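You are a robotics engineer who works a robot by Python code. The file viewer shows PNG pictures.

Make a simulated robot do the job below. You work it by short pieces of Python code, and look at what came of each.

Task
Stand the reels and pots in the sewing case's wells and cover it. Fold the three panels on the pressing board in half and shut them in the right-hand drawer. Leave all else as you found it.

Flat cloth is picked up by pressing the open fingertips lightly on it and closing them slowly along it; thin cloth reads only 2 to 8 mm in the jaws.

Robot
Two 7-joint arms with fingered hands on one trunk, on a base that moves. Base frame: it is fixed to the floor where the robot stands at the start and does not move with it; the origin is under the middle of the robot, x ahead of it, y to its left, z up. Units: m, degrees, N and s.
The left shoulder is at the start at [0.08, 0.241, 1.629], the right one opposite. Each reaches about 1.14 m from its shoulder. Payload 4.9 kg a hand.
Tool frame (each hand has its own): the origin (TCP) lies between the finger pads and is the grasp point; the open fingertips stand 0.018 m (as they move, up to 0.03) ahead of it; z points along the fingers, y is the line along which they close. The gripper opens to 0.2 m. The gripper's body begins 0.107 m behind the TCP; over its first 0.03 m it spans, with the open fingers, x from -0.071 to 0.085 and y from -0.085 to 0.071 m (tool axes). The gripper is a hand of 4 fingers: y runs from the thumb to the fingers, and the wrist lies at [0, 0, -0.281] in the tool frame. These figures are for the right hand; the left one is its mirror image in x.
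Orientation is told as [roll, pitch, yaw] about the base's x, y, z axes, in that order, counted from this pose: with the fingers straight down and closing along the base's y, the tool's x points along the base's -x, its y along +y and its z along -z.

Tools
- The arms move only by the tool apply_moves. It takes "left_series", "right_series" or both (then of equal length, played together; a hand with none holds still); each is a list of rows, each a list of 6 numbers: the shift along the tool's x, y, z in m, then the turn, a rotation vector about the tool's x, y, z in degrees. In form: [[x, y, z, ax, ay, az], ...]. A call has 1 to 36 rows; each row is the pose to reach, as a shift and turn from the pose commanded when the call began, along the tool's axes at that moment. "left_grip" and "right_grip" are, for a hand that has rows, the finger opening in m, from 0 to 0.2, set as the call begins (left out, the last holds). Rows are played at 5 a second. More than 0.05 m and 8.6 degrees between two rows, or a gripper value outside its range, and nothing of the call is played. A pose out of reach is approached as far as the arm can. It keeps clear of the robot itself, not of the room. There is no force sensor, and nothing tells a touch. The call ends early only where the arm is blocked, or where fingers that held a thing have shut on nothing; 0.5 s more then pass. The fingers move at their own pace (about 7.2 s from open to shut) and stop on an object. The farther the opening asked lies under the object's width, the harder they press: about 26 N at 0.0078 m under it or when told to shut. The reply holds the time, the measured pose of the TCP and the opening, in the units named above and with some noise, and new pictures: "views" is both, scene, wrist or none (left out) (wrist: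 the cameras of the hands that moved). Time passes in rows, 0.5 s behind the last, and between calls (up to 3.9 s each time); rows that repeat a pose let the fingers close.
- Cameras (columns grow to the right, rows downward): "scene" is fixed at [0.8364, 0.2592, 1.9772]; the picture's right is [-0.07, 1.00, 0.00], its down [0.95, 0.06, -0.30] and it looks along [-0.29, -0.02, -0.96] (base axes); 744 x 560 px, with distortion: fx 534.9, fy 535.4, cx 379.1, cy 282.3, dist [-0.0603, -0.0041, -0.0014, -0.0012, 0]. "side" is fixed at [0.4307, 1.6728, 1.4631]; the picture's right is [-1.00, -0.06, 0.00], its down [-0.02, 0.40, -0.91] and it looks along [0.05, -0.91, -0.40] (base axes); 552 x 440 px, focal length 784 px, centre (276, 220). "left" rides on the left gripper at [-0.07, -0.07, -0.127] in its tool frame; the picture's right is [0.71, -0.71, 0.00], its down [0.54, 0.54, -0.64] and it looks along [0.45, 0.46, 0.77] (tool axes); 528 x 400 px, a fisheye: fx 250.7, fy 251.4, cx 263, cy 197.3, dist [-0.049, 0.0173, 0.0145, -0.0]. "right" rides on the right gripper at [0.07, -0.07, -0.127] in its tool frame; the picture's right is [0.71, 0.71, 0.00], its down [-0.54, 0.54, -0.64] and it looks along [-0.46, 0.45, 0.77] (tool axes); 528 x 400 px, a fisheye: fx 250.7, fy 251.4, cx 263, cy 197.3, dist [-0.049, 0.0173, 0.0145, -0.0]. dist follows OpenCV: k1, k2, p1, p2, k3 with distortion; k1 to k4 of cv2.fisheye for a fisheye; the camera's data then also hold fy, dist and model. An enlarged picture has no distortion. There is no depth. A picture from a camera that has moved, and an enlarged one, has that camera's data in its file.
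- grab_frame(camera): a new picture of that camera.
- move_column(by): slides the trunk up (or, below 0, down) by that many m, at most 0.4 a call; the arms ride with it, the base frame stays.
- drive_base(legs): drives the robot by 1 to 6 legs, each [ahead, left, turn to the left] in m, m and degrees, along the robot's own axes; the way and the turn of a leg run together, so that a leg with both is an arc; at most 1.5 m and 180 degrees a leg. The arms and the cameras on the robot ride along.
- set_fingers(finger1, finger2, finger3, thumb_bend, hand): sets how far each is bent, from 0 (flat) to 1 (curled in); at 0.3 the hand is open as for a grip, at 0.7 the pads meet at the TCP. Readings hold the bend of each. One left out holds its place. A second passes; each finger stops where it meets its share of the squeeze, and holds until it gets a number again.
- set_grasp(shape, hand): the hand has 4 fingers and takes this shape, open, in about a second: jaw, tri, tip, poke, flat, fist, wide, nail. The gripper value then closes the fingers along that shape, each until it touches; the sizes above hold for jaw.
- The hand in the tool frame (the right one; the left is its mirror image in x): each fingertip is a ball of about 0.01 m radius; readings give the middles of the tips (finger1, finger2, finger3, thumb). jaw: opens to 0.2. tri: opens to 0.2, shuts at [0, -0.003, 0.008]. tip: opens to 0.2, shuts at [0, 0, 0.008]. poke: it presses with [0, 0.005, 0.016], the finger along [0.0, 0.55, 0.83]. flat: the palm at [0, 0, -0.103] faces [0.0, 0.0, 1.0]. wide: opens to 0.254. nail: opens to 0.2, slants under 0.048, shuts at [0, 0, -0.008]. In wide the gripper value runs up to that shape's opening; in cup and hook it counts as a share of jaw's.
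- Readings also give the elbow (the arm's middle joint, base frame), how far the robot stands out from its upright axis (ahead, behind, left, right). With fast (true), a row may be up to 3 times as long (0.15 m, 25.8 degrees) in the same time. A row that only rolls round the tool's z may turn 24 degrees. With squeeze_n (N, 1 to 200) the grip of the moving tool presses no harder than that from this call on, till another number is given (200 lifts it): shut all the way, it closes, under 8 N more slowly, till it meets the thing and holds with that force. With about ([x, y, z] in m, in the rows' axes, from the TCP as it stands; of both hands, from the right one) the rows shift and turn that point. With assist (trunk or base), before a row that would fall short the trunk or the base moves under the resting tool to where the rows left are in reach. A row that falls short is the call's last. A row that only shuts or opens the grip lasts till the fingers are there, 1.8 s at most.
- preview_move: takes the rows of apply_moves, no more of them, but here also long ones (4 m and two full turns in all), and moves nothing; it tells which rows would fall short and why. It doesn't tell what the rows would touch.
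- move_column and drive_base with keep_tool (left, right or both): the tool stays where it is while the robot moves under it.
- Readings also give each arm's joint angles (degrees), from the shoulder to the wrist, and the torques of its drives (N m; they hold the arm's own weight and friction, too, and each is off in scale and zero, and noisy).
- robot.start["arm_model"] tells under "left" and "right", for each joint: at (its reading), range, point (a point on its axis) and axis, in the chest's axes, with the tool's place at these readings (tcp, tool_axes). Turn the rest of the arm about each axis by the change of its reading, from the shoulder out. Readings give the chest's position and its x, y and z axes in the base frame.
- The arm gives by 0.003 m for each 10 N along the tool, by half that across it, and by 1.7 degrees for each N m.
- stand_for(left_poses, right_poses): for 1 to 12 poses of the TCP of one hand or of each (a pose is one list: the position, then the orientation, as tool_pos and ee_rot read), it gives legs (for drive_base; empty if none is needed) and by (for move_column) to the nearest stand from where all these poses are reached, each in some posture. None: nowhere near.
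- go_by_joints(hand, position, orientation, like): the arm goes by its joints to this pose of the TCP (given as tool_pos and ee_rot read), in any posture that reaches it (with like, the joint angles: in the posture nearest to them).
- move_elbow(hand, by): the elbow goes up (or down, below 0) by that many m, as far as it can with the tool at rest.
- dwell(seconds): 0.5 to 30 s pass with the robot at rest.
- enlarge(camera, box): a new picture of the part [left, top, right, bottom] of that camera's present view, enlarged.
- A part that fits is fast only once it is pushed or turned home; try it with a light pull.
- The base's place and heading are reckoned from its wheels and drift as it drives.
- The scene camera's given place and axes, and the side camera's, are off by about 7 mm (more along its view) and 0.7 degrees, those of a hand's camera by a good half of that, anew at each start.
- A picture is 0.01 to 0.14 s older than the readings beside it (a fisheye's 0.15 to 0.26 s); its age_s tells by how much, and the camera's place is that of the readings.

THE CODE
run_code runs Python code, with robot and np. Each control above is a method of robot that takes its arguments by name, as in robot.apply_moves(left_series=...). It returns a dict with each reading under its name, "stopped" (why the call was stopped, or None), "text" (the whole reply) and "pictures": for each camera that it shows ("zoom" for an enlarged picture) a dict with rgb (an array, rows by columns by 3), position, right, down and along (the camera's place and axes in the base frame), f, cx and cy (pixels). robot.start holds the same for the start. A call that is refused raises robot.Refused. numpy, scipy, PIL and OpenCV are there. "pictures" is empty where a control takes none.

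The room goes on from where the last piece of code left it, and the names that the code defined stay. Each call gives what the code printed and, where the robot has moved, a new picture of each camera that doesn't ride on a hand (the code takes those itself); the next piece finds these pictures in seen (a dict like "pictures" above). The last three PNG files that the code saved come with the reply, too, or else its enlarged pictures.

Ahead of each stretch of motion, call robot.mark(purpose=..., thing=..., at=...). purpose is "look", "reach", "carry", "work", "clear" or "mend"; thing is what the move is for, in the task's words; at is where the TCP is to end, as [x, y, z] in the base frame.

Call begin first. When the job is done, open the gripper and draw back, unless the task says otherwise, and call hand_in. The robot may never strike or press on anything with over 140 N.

Request:
begin()

```text
The code runs in /workdir/runs/start0.
time_s: 0.0
left_tool_pos: [0.5536, 0.1961, 1.0065]
left_ee_rot: [-0.1, 0.1, 0.0]
left_grip_width: 0.1999
left_shape: jaw
left_bend: [0.3, 0.3, 0.3, 0.3]
left_fingertips: [[-0.1094, 0.0003, 0.008], [-0.0007, 0.1095, 0.0085], [0.1103, -0.0005, 0.0082], [-0.0006, -0.1092, 0.008]]
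left_joint angles: [63.9, 37.7, -99.8, 106.2, 37.4, -96.9, 133.7]
left_joint torques: [-0.44, 9.07, 9.57, 8.64, -0.01, -0.15, -0.25]
left_elbow: [0.235, 0.463, 1.271]
right_tool_pos: [0.3512, -0.2064, 1.0511]
right_ee_rot: [0.0, 0.0, 0.0]
right_grip_width: 0.1999
right_shape: jaw
right_bend: [0.3, 0.3, 0.3, 0.3]
right_fingertips: [[0.1094, 0.0004, 0.0075], [0.0005, 0.1089, 0.0085], [-0.1085, -0.0001, 0.0079], [-0.0007, -0.1099, 0.0076]]
right_joint angles: [-12.3, -21.1, 3.9, 135.8, 1.6, -114.6, -80.6]
right_joint torques: [0.55, 2.25, 0.98, 12.57, 0.09, -0.24, 0.14]
right_elbow: [-0.039, -0.27, 1.197]
trunk travel left (down, up): [-0.647, 0.193]
robot x, y, heading: [-0.0015, 0.0032, -0.2]
stands out: [0.67, 0.3, 0.56, 0.33]
chest position: [0.0037, 0.0009, 1.6293]
chest axes: [[1.0, 0.0, -0.0023], [0.0, 1.0, -0.0005], [0.0023, 0.0005, 1.0]]
at 0 s; pictures: scene, side
```

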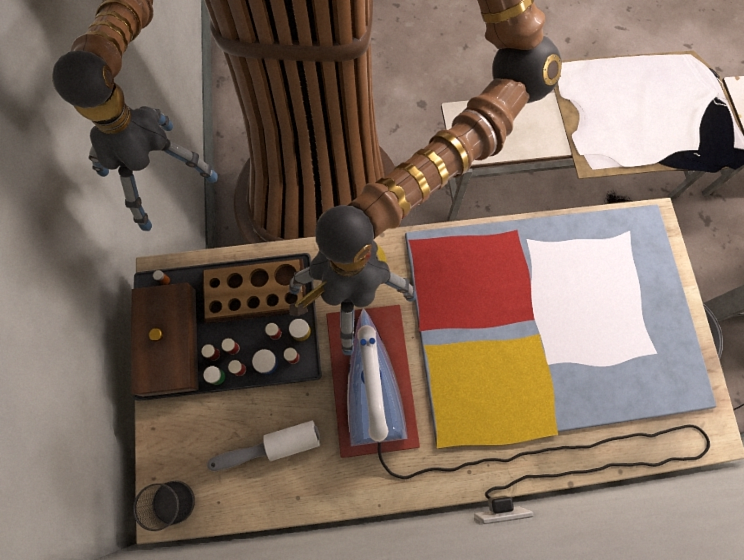

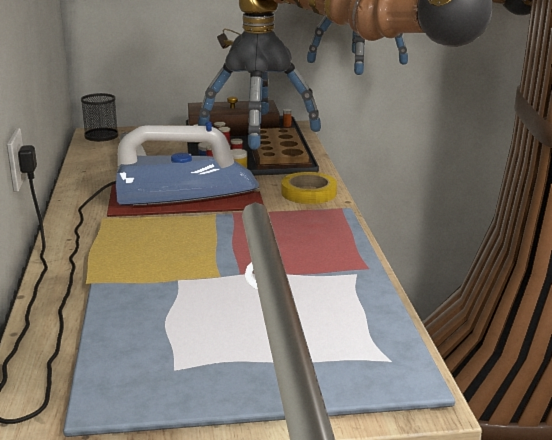

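```python
import json
from PIL import Image
s=robot.start
print(s.keys())
print(s['text'])
print(json.dumps(s['arm_model'],default=lambda o:np.array(o).tolist()))
for k,p in s['pictures'].items():
    print(k,{a:(b if a!='rgb' else b.shape) for a,b in p.items()})
r=robot.enlarge(camera='scene',box=[120,230,340,410])
print(r['text']); print({a:(b if a!='rgb' else b.shape) for a,b in r['pictures']['zoom'].items()})
r=robot.enlarge(camera='side',box=[170,80,350,220])
```

```text
dict_keys(['stopped', 'text', 'time_s', 'left_tool_pos', 'left_ee_rot', 'left_grip_width', 'left_shape', 'left_bend', 'left_fingertips', 'left_joint angles', 'left_joint torques', 'left_elbow', 'right_tool_pos', 'right_ee_rot', 'right_grip_width', 'right_shape', 'right_bend', 'right_fingertips', 'right_joint angles', 'right_joint torques', 'right_elbow', 'trunk travel left (down, up)', 'robot x, y, heading', 'stands out', 'chest position', 'chest axes', 'pictures', 'arm_model'])
time_s: 0.0
left_tool_pos: [0.5536, 0.1961, 1.0065]
left_ee_rot: [-0.1, 0.1, 0.0]
left_grip_width: 0.1999
left_shape: jaw
left_bend: [0.3, 0.3, 0.3, 0.3]
left_fingertips: [[-0.1094, 0.0003, 0.008], [-0.0007, 0.1095, 0.0085], [0.1103, -0.0005, 0.0082], [-0.0006, -0.1092, 0.008]]
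left_joint angles: [63.9, 37.7, -99.8, 106.2, 37.4, -96.9, 133.7]
left_joint torques: [-0.44, 9.07, 9.57, 8.64, -0.01, -0.15, -0.25]
left_elbow: [0.235, 0.463, 1.271]
right_tool_pos: [0.3512, -0.2064, 1.0511]
right_ee_rot: [0.0, 0.0, 0.0]
right_grip_width: 0.1999
right_shape: jaw
right_bend: [0.3, 0.3, 0.3, 0.3]
right_fingertips: [[0.1094, 0.0004, 0.0075], [0.0005, 0.1089, 0.0085], [-0.1085, -0.0001, 0.0079], [-0.0007, -0.1099, 0.0076]]
right_joint angles: [-12.3, -21.1, 3.9, 135.8, 1.6, -114.6, -80.6]
right_joint torques: [0.55, 2.25, 0.98, 12.57, 0.09, -0.24, 0.14]
right_elbow: [-0.039, -0.27, 1.197]
trunk travel left (down, up): [-0.647, 0.193]
robot x, y, heading: [-0.0015, 0.0032, -0.2]
stands out: [0.67, 0.3, 0.56, 0.33]
chest position: [0.0037, 0.0009, 1.6293]
chest axes: [[1.0, 0.0, -0.0023], [0.0, 1.0, -0.0005], [0.0023, 0.0005, 1.0]]
{"left": {"at": [63.86, 37.69, -99.76, 106.23, 37.37, -96.93, 133.72], "range": [[-107.0, 107.0], [-66.0, 124.0], [-147.0, 147.0], [2.0, 147.0], [-164.0, 164.0], [-115.0, 115.0], [-172.0, 172.0]], "point": [[0.076, 0.24, 0.1108], [0.0762, 0.24, 0.0005], [0.1126, 0.3137, -0.1056], [0.2317, 0.4627, -0.3572], [0.3468, 0.3876, -0.3736], [0.5481, 0.195, -0.3391], [0.5483, 0.195, -0.4091]], "axis": [[-0.0023, -0.0005, 1.0], [0.8978, -0.4405, 0.0018], [-0.2711, -0.5493, 0.7904], [-0.4944, -0.6251, -0.604], [-0.7172, 0.6859, -0.1228], [-0.691, -0.7229, -0.0021], [-0.0031, 0.0, 1.0]], "slides": [false, false, false, false, false, false, false], "tcp": [0.5489, 0.195, -0.6198], "tool_axes": [[-1.0, -0.0002, -0.0031], [-0.0002, 1.0, 0.0], [0.0031, 0.0, -1.0]]}, "right": {"at": [-12.35, -21.13, 3.9, 135.84, 1.57, -114.58, -80.61], "range": [[-107.0, 107.0], [-66.0, 124.0], [-147.0, 147.0], [2.0, 147.0], [-164.0, 164.0], [-115.0, 115.0], [-172.0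, 172.0]], "point": [[0.076, -0.2419, 0.1105], [0.0762, -0.2418, 0.0002], [0.0293, -0.2521, -0.1251], [-0.042, -0.2706, -0.4321], [0.0936, -0.2494, -0.4141], [0.3449, -0.208, -0.2959], [0.3452, -0.2079, -0.3659]], "axis": [[0.0023, 0.0005, -1.0], [0.2138, -0.9769, 0.0], [-0.3499, -0.0766, -0.9336], [0.1513, -0.9882, 0.0243], [0.8951, 0.1474, 0.4209], [0.1627, -0.9867, -0.0005], [0.0052, 0.0013, -1.0]], "slides": [false, false, false, false, false, false, false], "tcp": [0.3463, -0.2076, -0.5766], "tool_axes": [[-1.0, 0.0005, -0.0052], [0.0005, 1.0, 0.0013], [0.0052, 0.0013, -1.0]]}}
scene {'position': array([0.8364, 0.2592, 1.9772]), 'right': array([-0.0666,  0.9978,  0.    ]), 'down': array([ 0.9532,  0.0636, -0.2955]), 'along': array([-0.2948, -0.0197, -0.9553]), 'f': 534.9, 'cx': 379.1, 'cy': 282.3, 'fy': 535.4, 'dist': array([-0.0603, -0.0041, -0.0014, -0.0012,  0.    ]), 'model': 'radial', 'age_s': 0.044, 'rgb': (560, 744, 3)}
right {'position': array([ 0.2809, -0.2767,  1.178 ]), 'right': array([-0.7066,  0.7076, -0.    ]), 'down': array([0.5414, 0.5407, 0.6439]), 'along': array([ 0.4557,  0.4549, -0.7651]), 'f': 250.7, 'cx': 263.0, 'cy': 197.3, 'fy': 251.4, 'dist': array([-0.049 ,  0.0173,  0.0145, -0.    ]), 'model': 'fisheye', 'age_s': 0.219, 'rgb': (400, 528, 3)}
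left {'position': array([0.6233, 0.1262, 1.1332]), 'right': array([-0.7073, -0.7069,  0.0014]), 'down': array([-0.5407,  0.5422,  0.6432]), 'along': array([-0.4554,  0.4542, -0.7657]), 'f': 250.7, 'cx': 263.0, 'cy': 197.3, 'fy': 251.4, 'dist': array([-0.049 ,  0.0173,  0.0145, -0.    ]), 'model': 'fisheye', 'age_s': 0.23, 'rgb': (400, 528, 3)}
side {'position': array([0.4307, 1.6728, 1.4631]), 'right': array([-0.9983, -0.0586,  0.    ]), 'down': array([-0.0237,  0.4038, -0.9145]), 'along': array([ 0.0536, -0.9129, -0.4045]), 'f': 783.8, 'cx': 276.0, 'cy': 220.0, 'age_s': 0.041, 'rgb': (440, 552, 3)}
3.09 times; it has an f, cx and cy of its own
{'position': array([0.8364, 0.2592, 1.9772]), 'right': array([-0.0666,  0.9978,  0.    ]), 'down': array([ 0.9532,  0.0636, -0.2955]), 'along': array([-0.2948, -0.0197, -0.9553]), 'f': 1650.3, 'cx': 839.1, 'cy': 162.7, 'age_s': 0.044, 'rgb': (564, 744, 3)}
at 0 s; pictures: 002_zoom.png, 003_zoom.png
```

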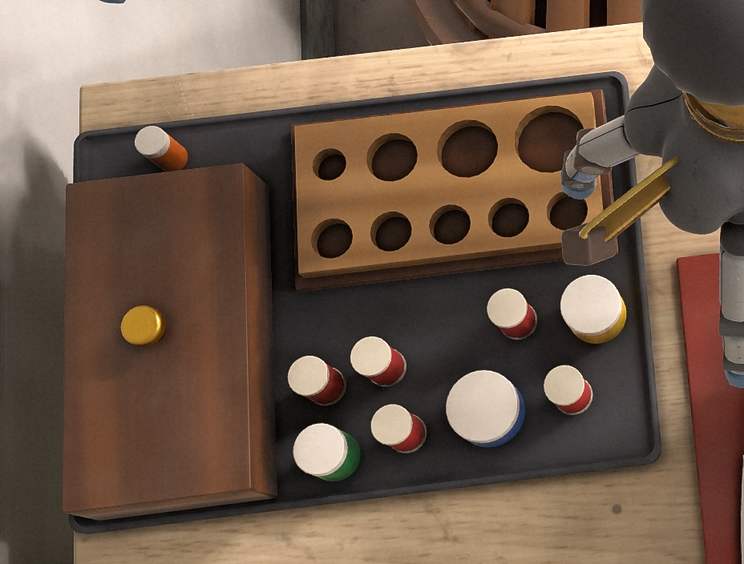

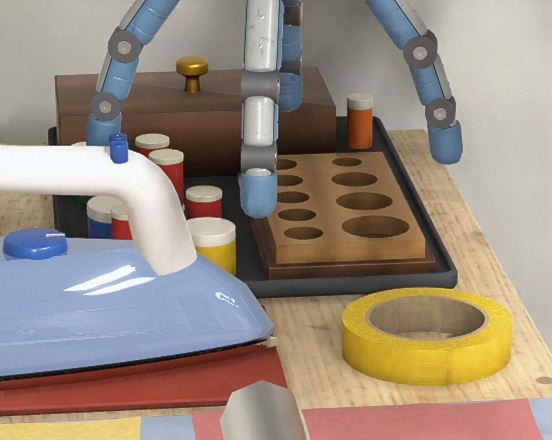

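```python
import cv2
def save(name,rgb,scale=1):
    im=Image.fromarray(np.asarray(rgb).astype(np.uint8))
    if scale!=1: im=im.resize((int(im.width*scale),int(im.height*scale)),Image.LANCZOS)
    im.save(name)
save('l0.png',s['pictures']['left']['rgb'],2)
save('r0.png',s['pictures']['right']['rgb'],2)
save('s0.png',s['pictures']['scene']['rgb'],2)
```

```text
at 0 s; pictures: l0.png, r0.png, s0.png
```

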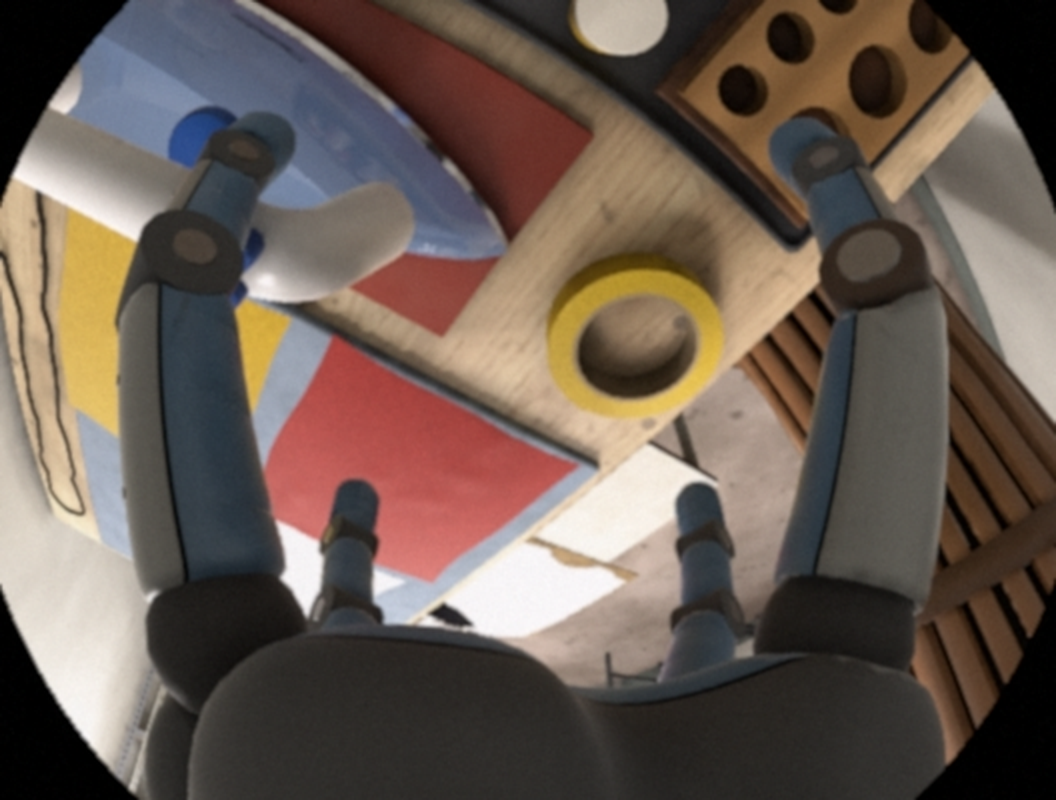

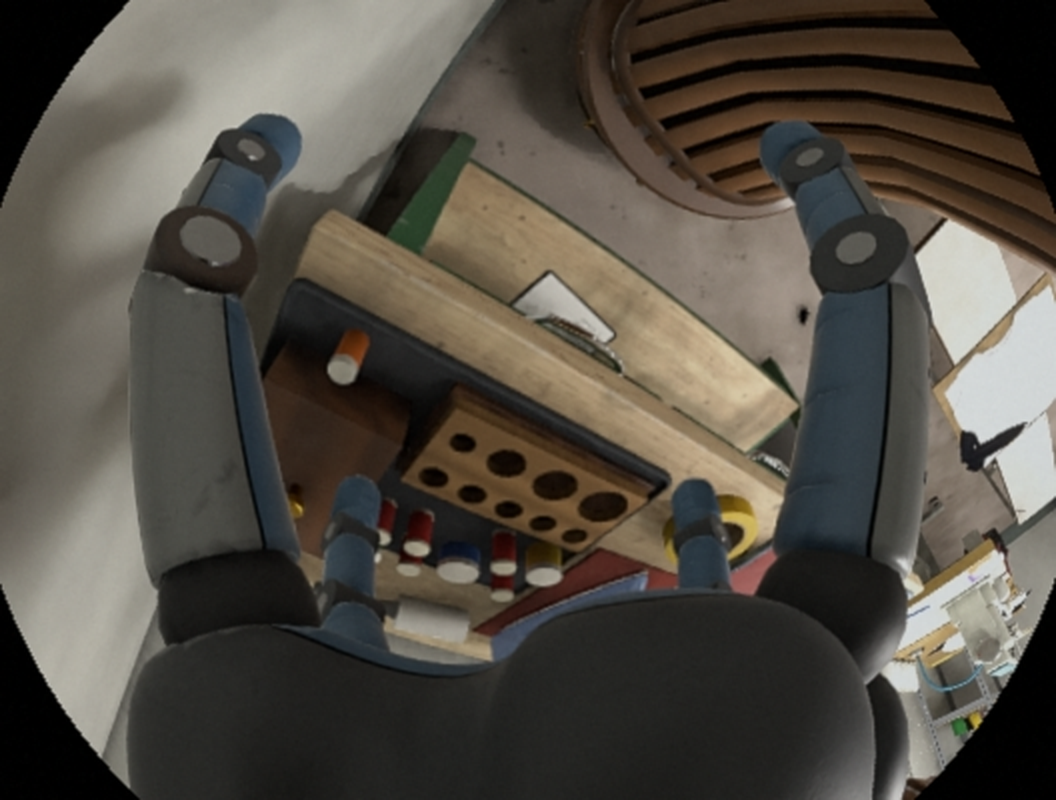

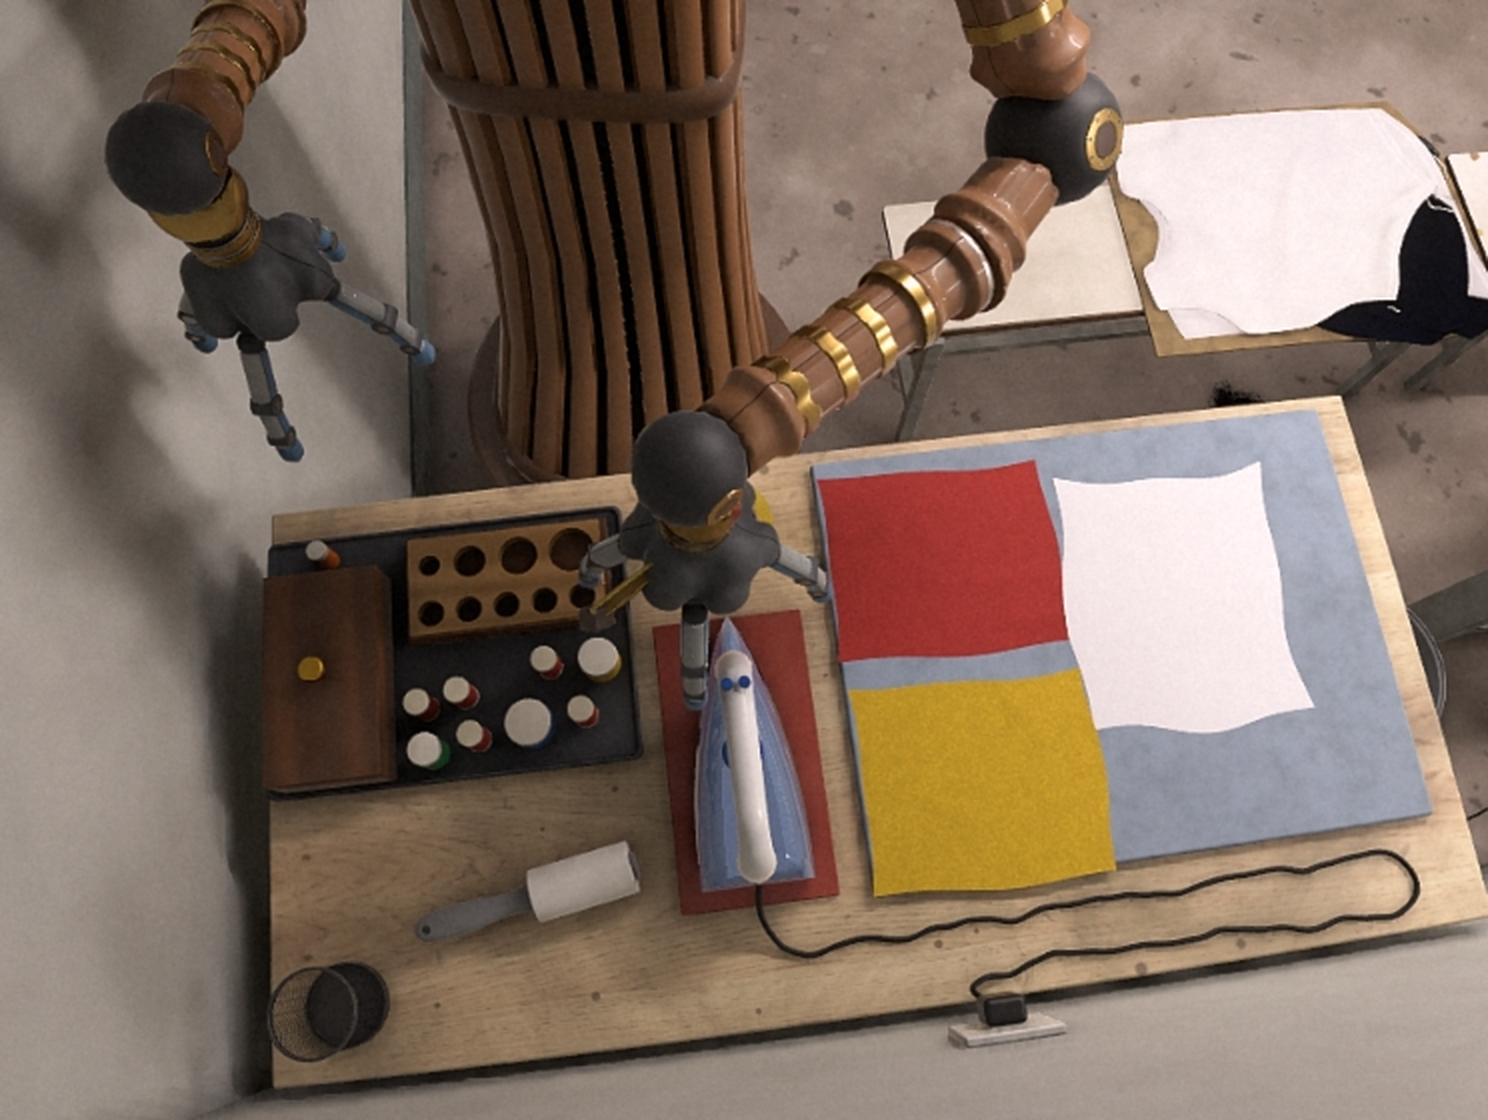

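```python
from scipy.spatial.transform import Rotation as Rot
from scipy.optimize import least_squares
np.set_printoptions(precision=4,suppress=True,linewidth=150)
def camR(p):
    M=np.stack([p['right'],p['down'],p['along']],1).astype(float)
    U,_,V=np.linalg.svd(M); return U@V
def Kof(p): return np.array([[p['f'],0,p['cx']],[0,p.get('fy',p['f']),p['cy']],[0,0,1.]])
def ray(p,uv):
    uv=np.array(uv,float).reshape(1,1,2)
    m=p.get('model')
    if m=='fisheye': n=cv2.fisheye.undistortPoints(uv,Kof(p),np.array(p['dist'],float))[0,0]
    elif m=='radial': n=cv2.undistortPointsIter(uv,Kof(p),np.array(p['dist'],float),None,None,(3,50,1e-9))[0,0]
    else: n=np.array([(uv[0,0,0]-p['cx'])/p['f'],(uv[0,0,1]-p['cy'])/p.get('fy',p['f'])])
    d=camR(p)@np.array([n[0],n[1],1.]); return np.array(p['position'],float),d/np.linalg.norm(d)
def proj(p,X):
    X=np.atleast_2d(np.array(X,float)); c=(X-p['position'])@camR(p)
    m=p.get('model')
    if m=='fisheye':
        r=np.hypot(c[:,0],c[:,1]); th=np.arctan2(r,c[:,2]); k=p['dist']
        td=th*(1+k[0]*th**2+k[1]*th**4+k[2]*th**6+k[3]*th**8)
        n=c[:,:2]/np.maximum(r,1e-9)[:,None]*td[:,None]
    else:
        n=c[:,:2]/c[:,2:3]
        if m=='radial':
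            k1,k2,p1,p2,k3=p['dist']; x,y=n.T; r2=x*x+y*y; g=1+k1*r2+k2*r2**2+k3*r2**3
            n=np.stack([x*g+2*p1*x*y+p2*(r2+2*x*x),y*g+p1*(r2+2*y*y)+2*p2*x*y],1)
    return np.stack([n[:,0]*p['f']+p['cx'],n[:,1]*p.get('fy',p['f'])+p['cy']],1).squeeze()
def onz(p,uv,z):
    o,d=ray(p,uv); return o+d*(z-o[2])/d[2]
def tri(*obs):
    A=np.zeros((3,3));b=np.zeros(3);rs=[]
    for p,uv in obs:
        o,d=ray(p,uv);M=np.eye(3)-np.outer(d,d);A+=M;b+=M@o;rs.append((o,M))
    X=np.linalg.solve(A,b); return X,[round(float(np.linalg.norm(M@(X-o))),4) for o,M in rs]
def zoom(cam,box):
    return robot.enlarge(camera=cam,box=[int(b) for b in box])['pictures']['zoom']
P0=s['pictures']
zr1=zoom('right',[150,50,420,260])
zr2=zoom('right',[130,140,350,310])
zs=zoom('side',[0,60,276,280])
```

```text
at 0 s; pictures: 004_zoom.png, 005_zoom.png, 006_zoom.png
```

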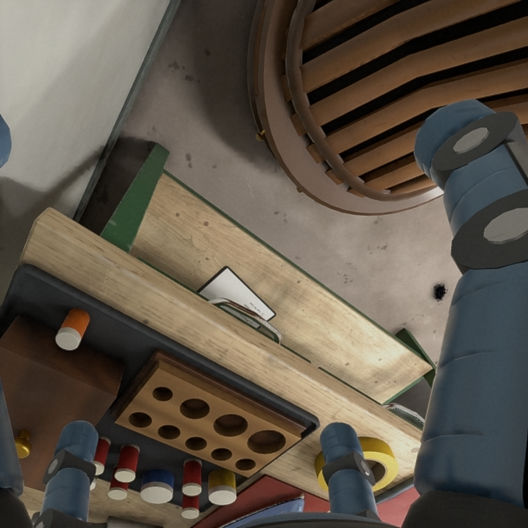

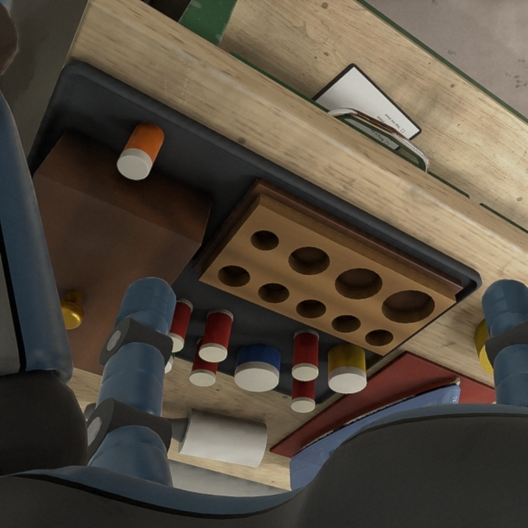

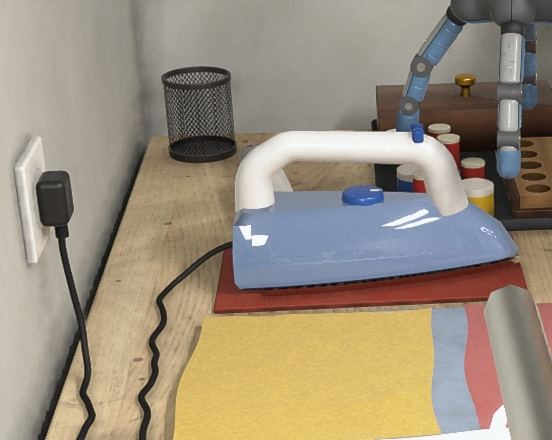

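```python
zr3=zoom('right',[245,130,335,210]); save('a.png',zr3['rgb'],2)
zr4=zoom('right',[340,170,430,260]); save('b.png',zr4['rgb'],2)
zl1=zoom('left',[260,0,500,200]); save('c.png',zl1['rgb'],2)
```

```text
at 0 s; pictures: a.png, b.png, c.png
```

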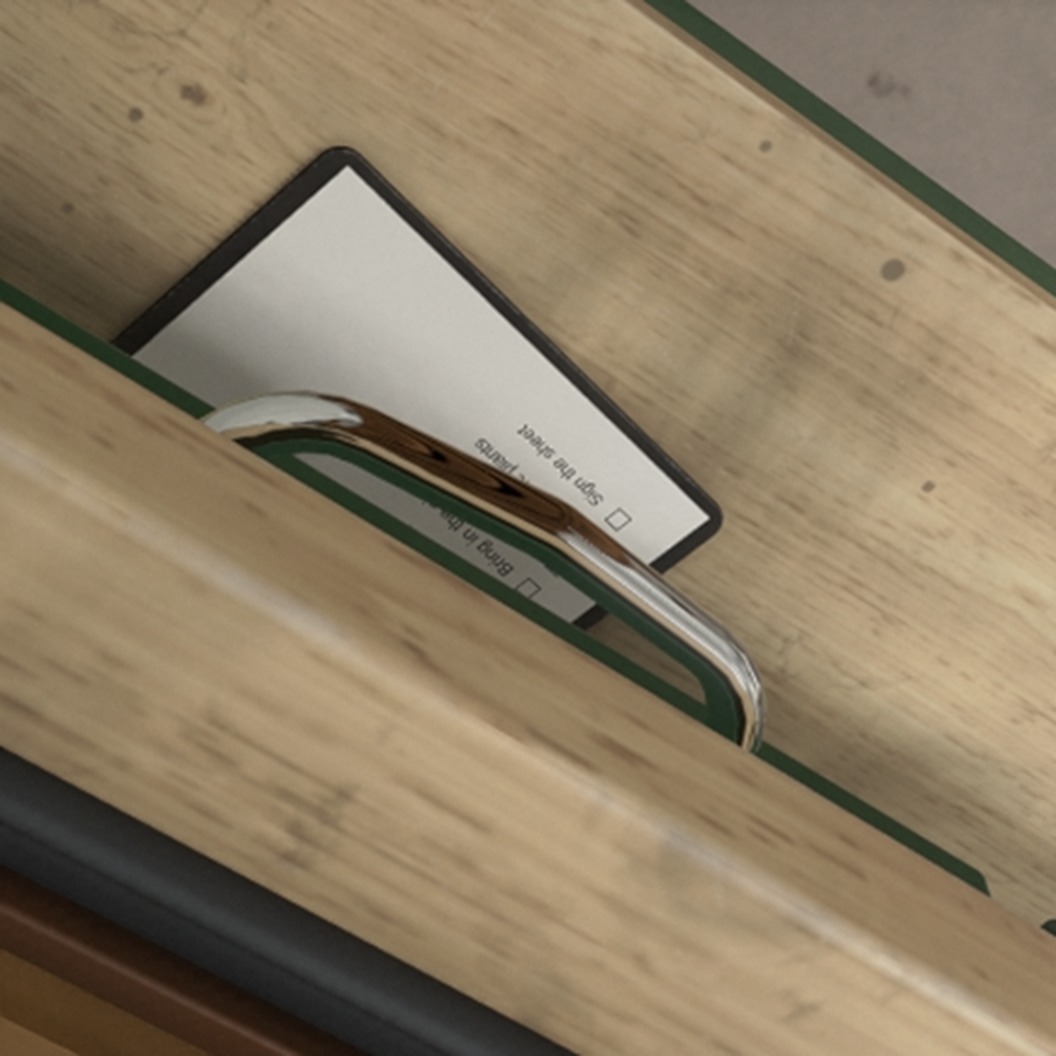

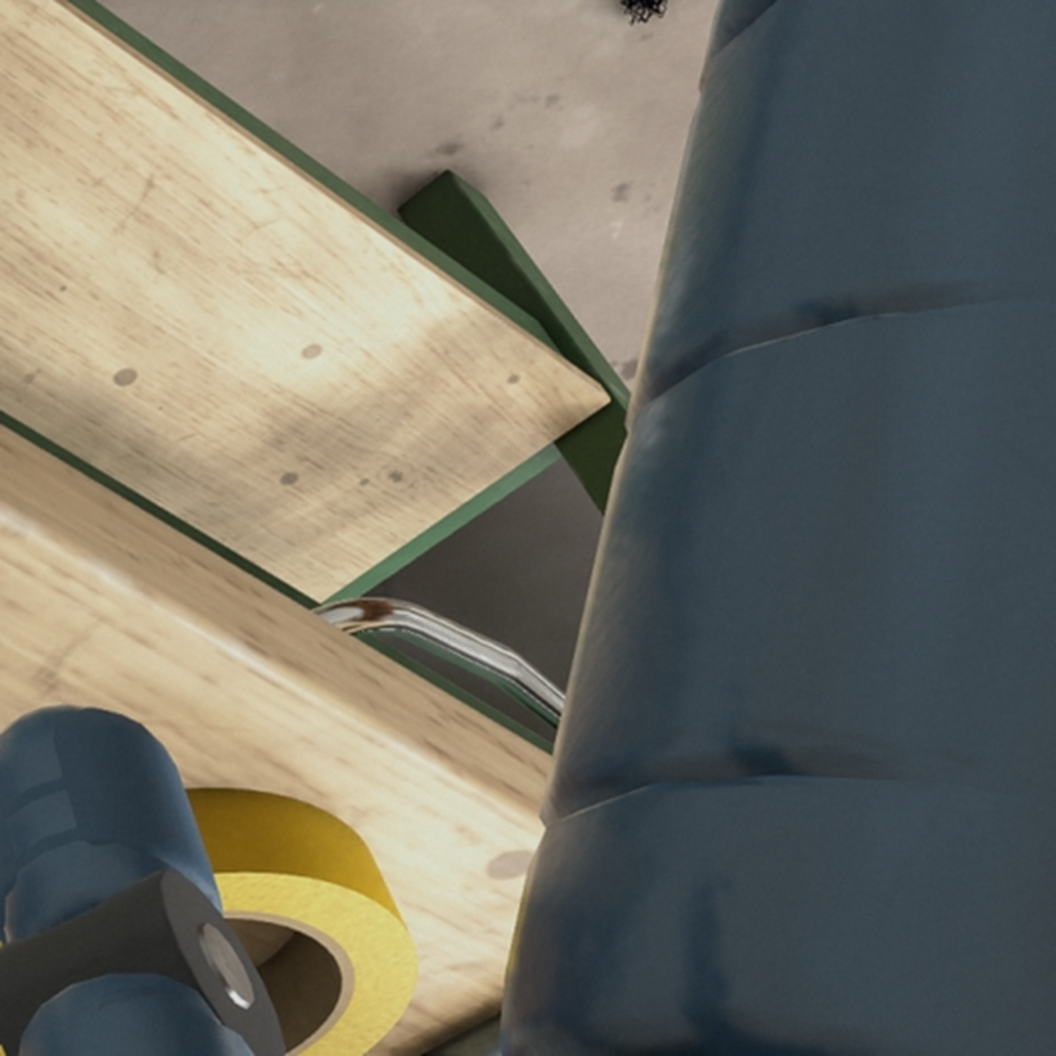

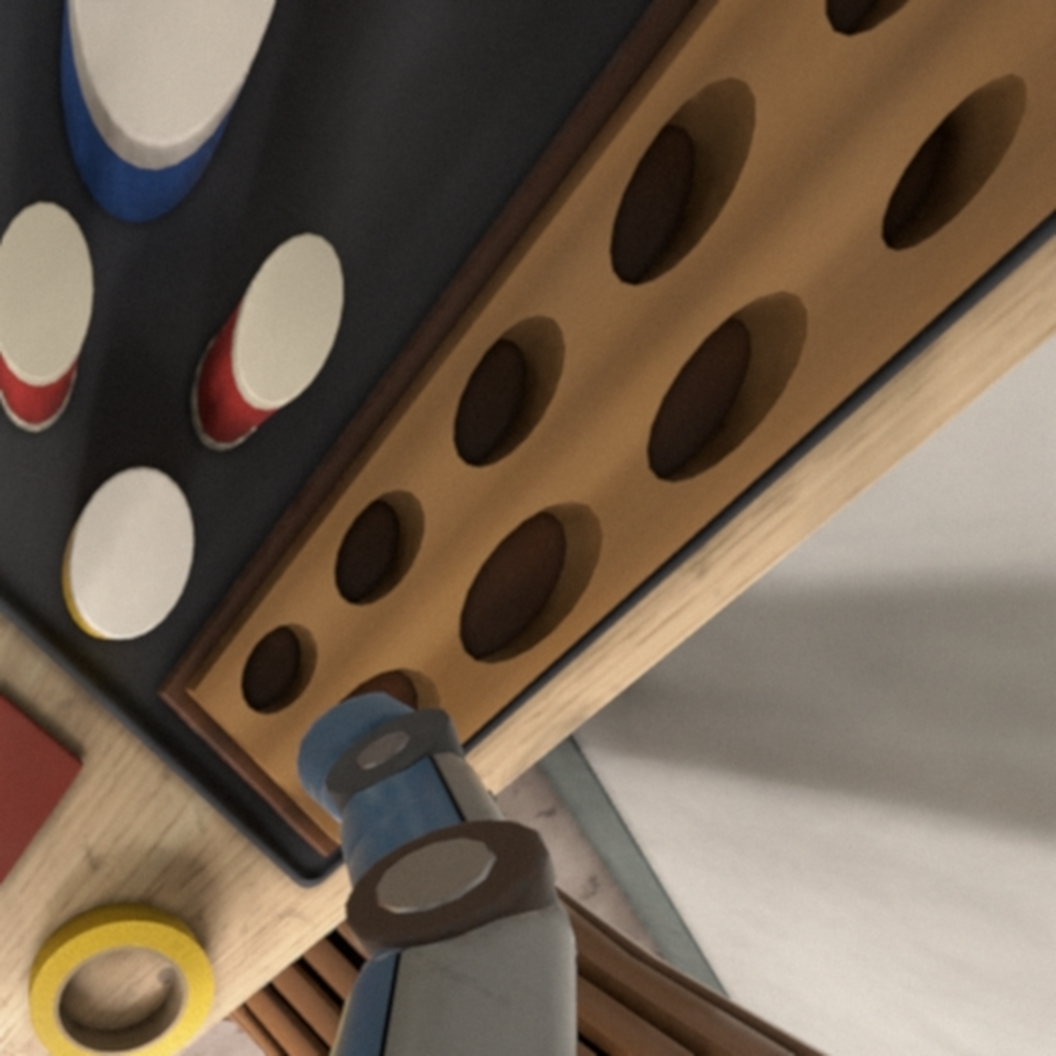

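```python
zsA=zoom('scene',[195,245,319,338]); save('a.png',zsA['rgb'],2)
zsB=zoom('scene',[195,305,319,398]); save('b.png',zsB['rgb'],2)
zsC=zoom('scene',[110,260,290,405]); save('c.png',zsC['rgb'],2)
for z in (zsA,zsB,zsC): print(z['f'],z['cx'],z['cy'],z['rgb'].shape)
```

```text
3178.6 1101.5 226.3 (564, 744, 3)
3165.4 1099.9 -130.8 (564, 744, 3)
2045.0 1066.3 85.7 (564, 744, 3)
at 0 s; pictures: a.png, b.png, c.png
```

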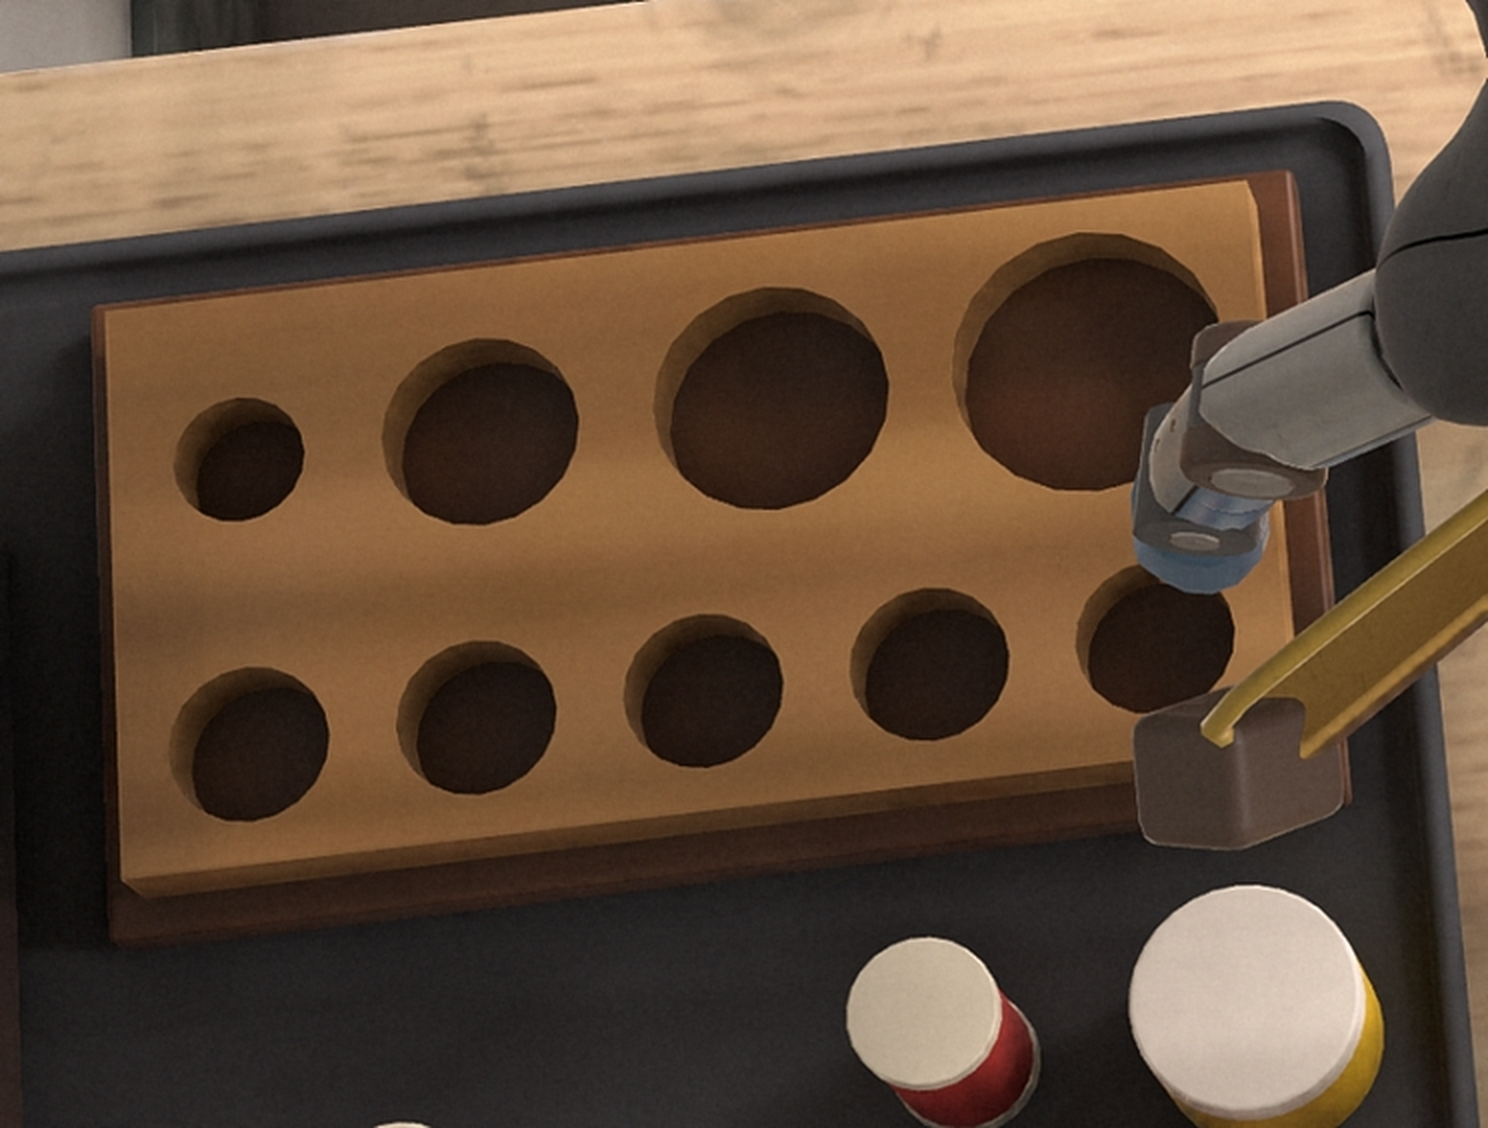

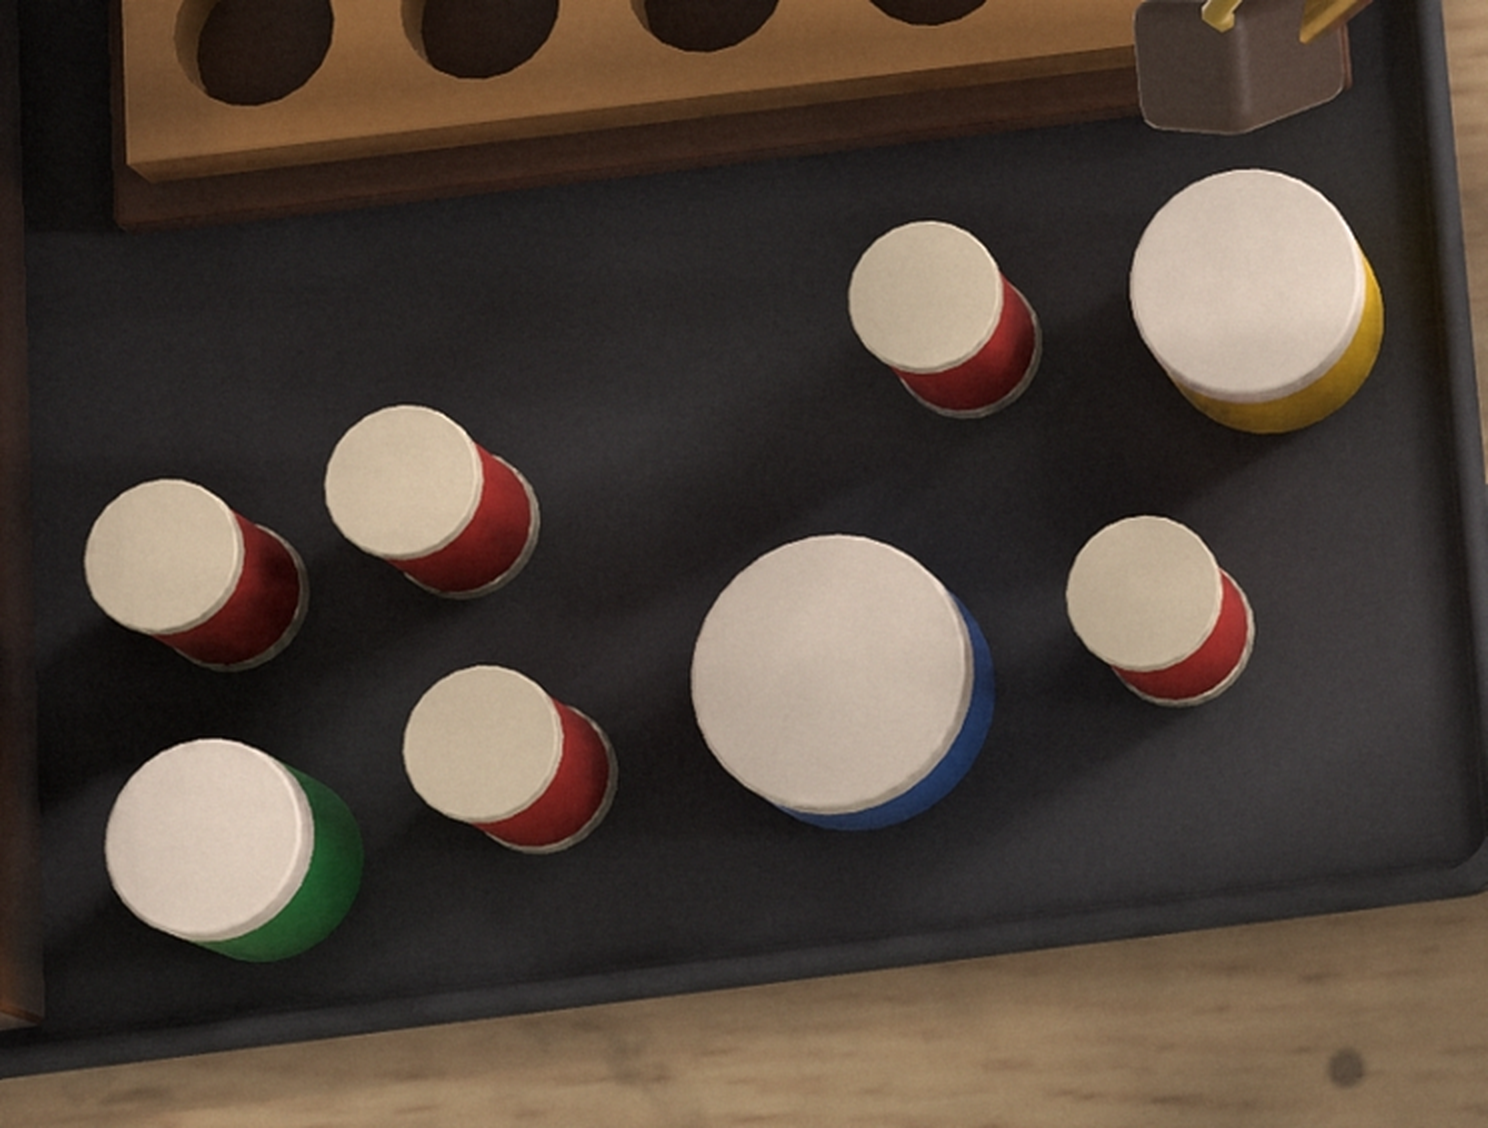

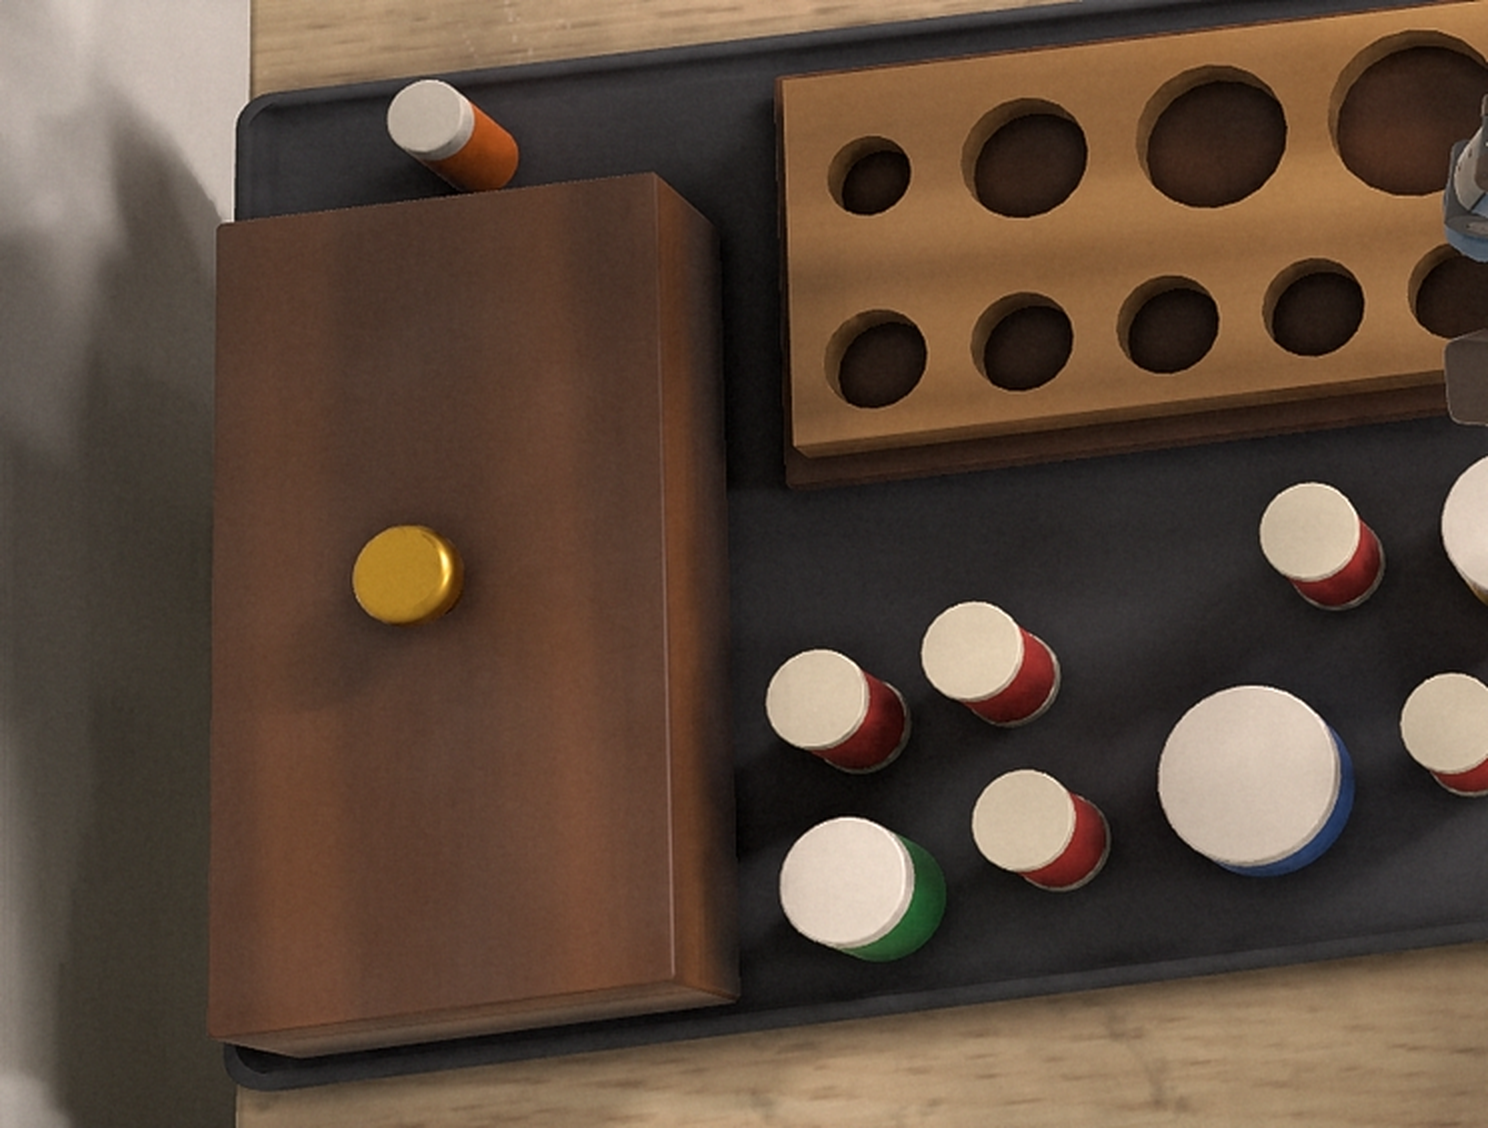

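```python
zdA=zoom('side',[235,95,327,187]); save('a.png',zdA['rgb'],2)
zrA=zoom('right',[190,185,335,310]); save('b.png',zrA['rgb'],2)
zrB=zoom('right',[125,150,235,275]); save('c.png',zrB['rgb'],2)
for z in (zdA,zrA,zrB): print(z['f'],z['cx'],z['cy'],z['rgb'].shape,z['along'])
```

```text
3748.5 252.1 597.8 (440, 552, 3) [ 0.0536 -0.9129 -0.4045]
812.1 265.8 79.4 (528, 528, 3) [ 0.4557  0.4549 -0.7651]
906.6 610.3 196.1 (528, 528, 3) [ 0.4557  0.4549 -0.7651]
at 0 s; pictures: a.png, b.png, c.png
```

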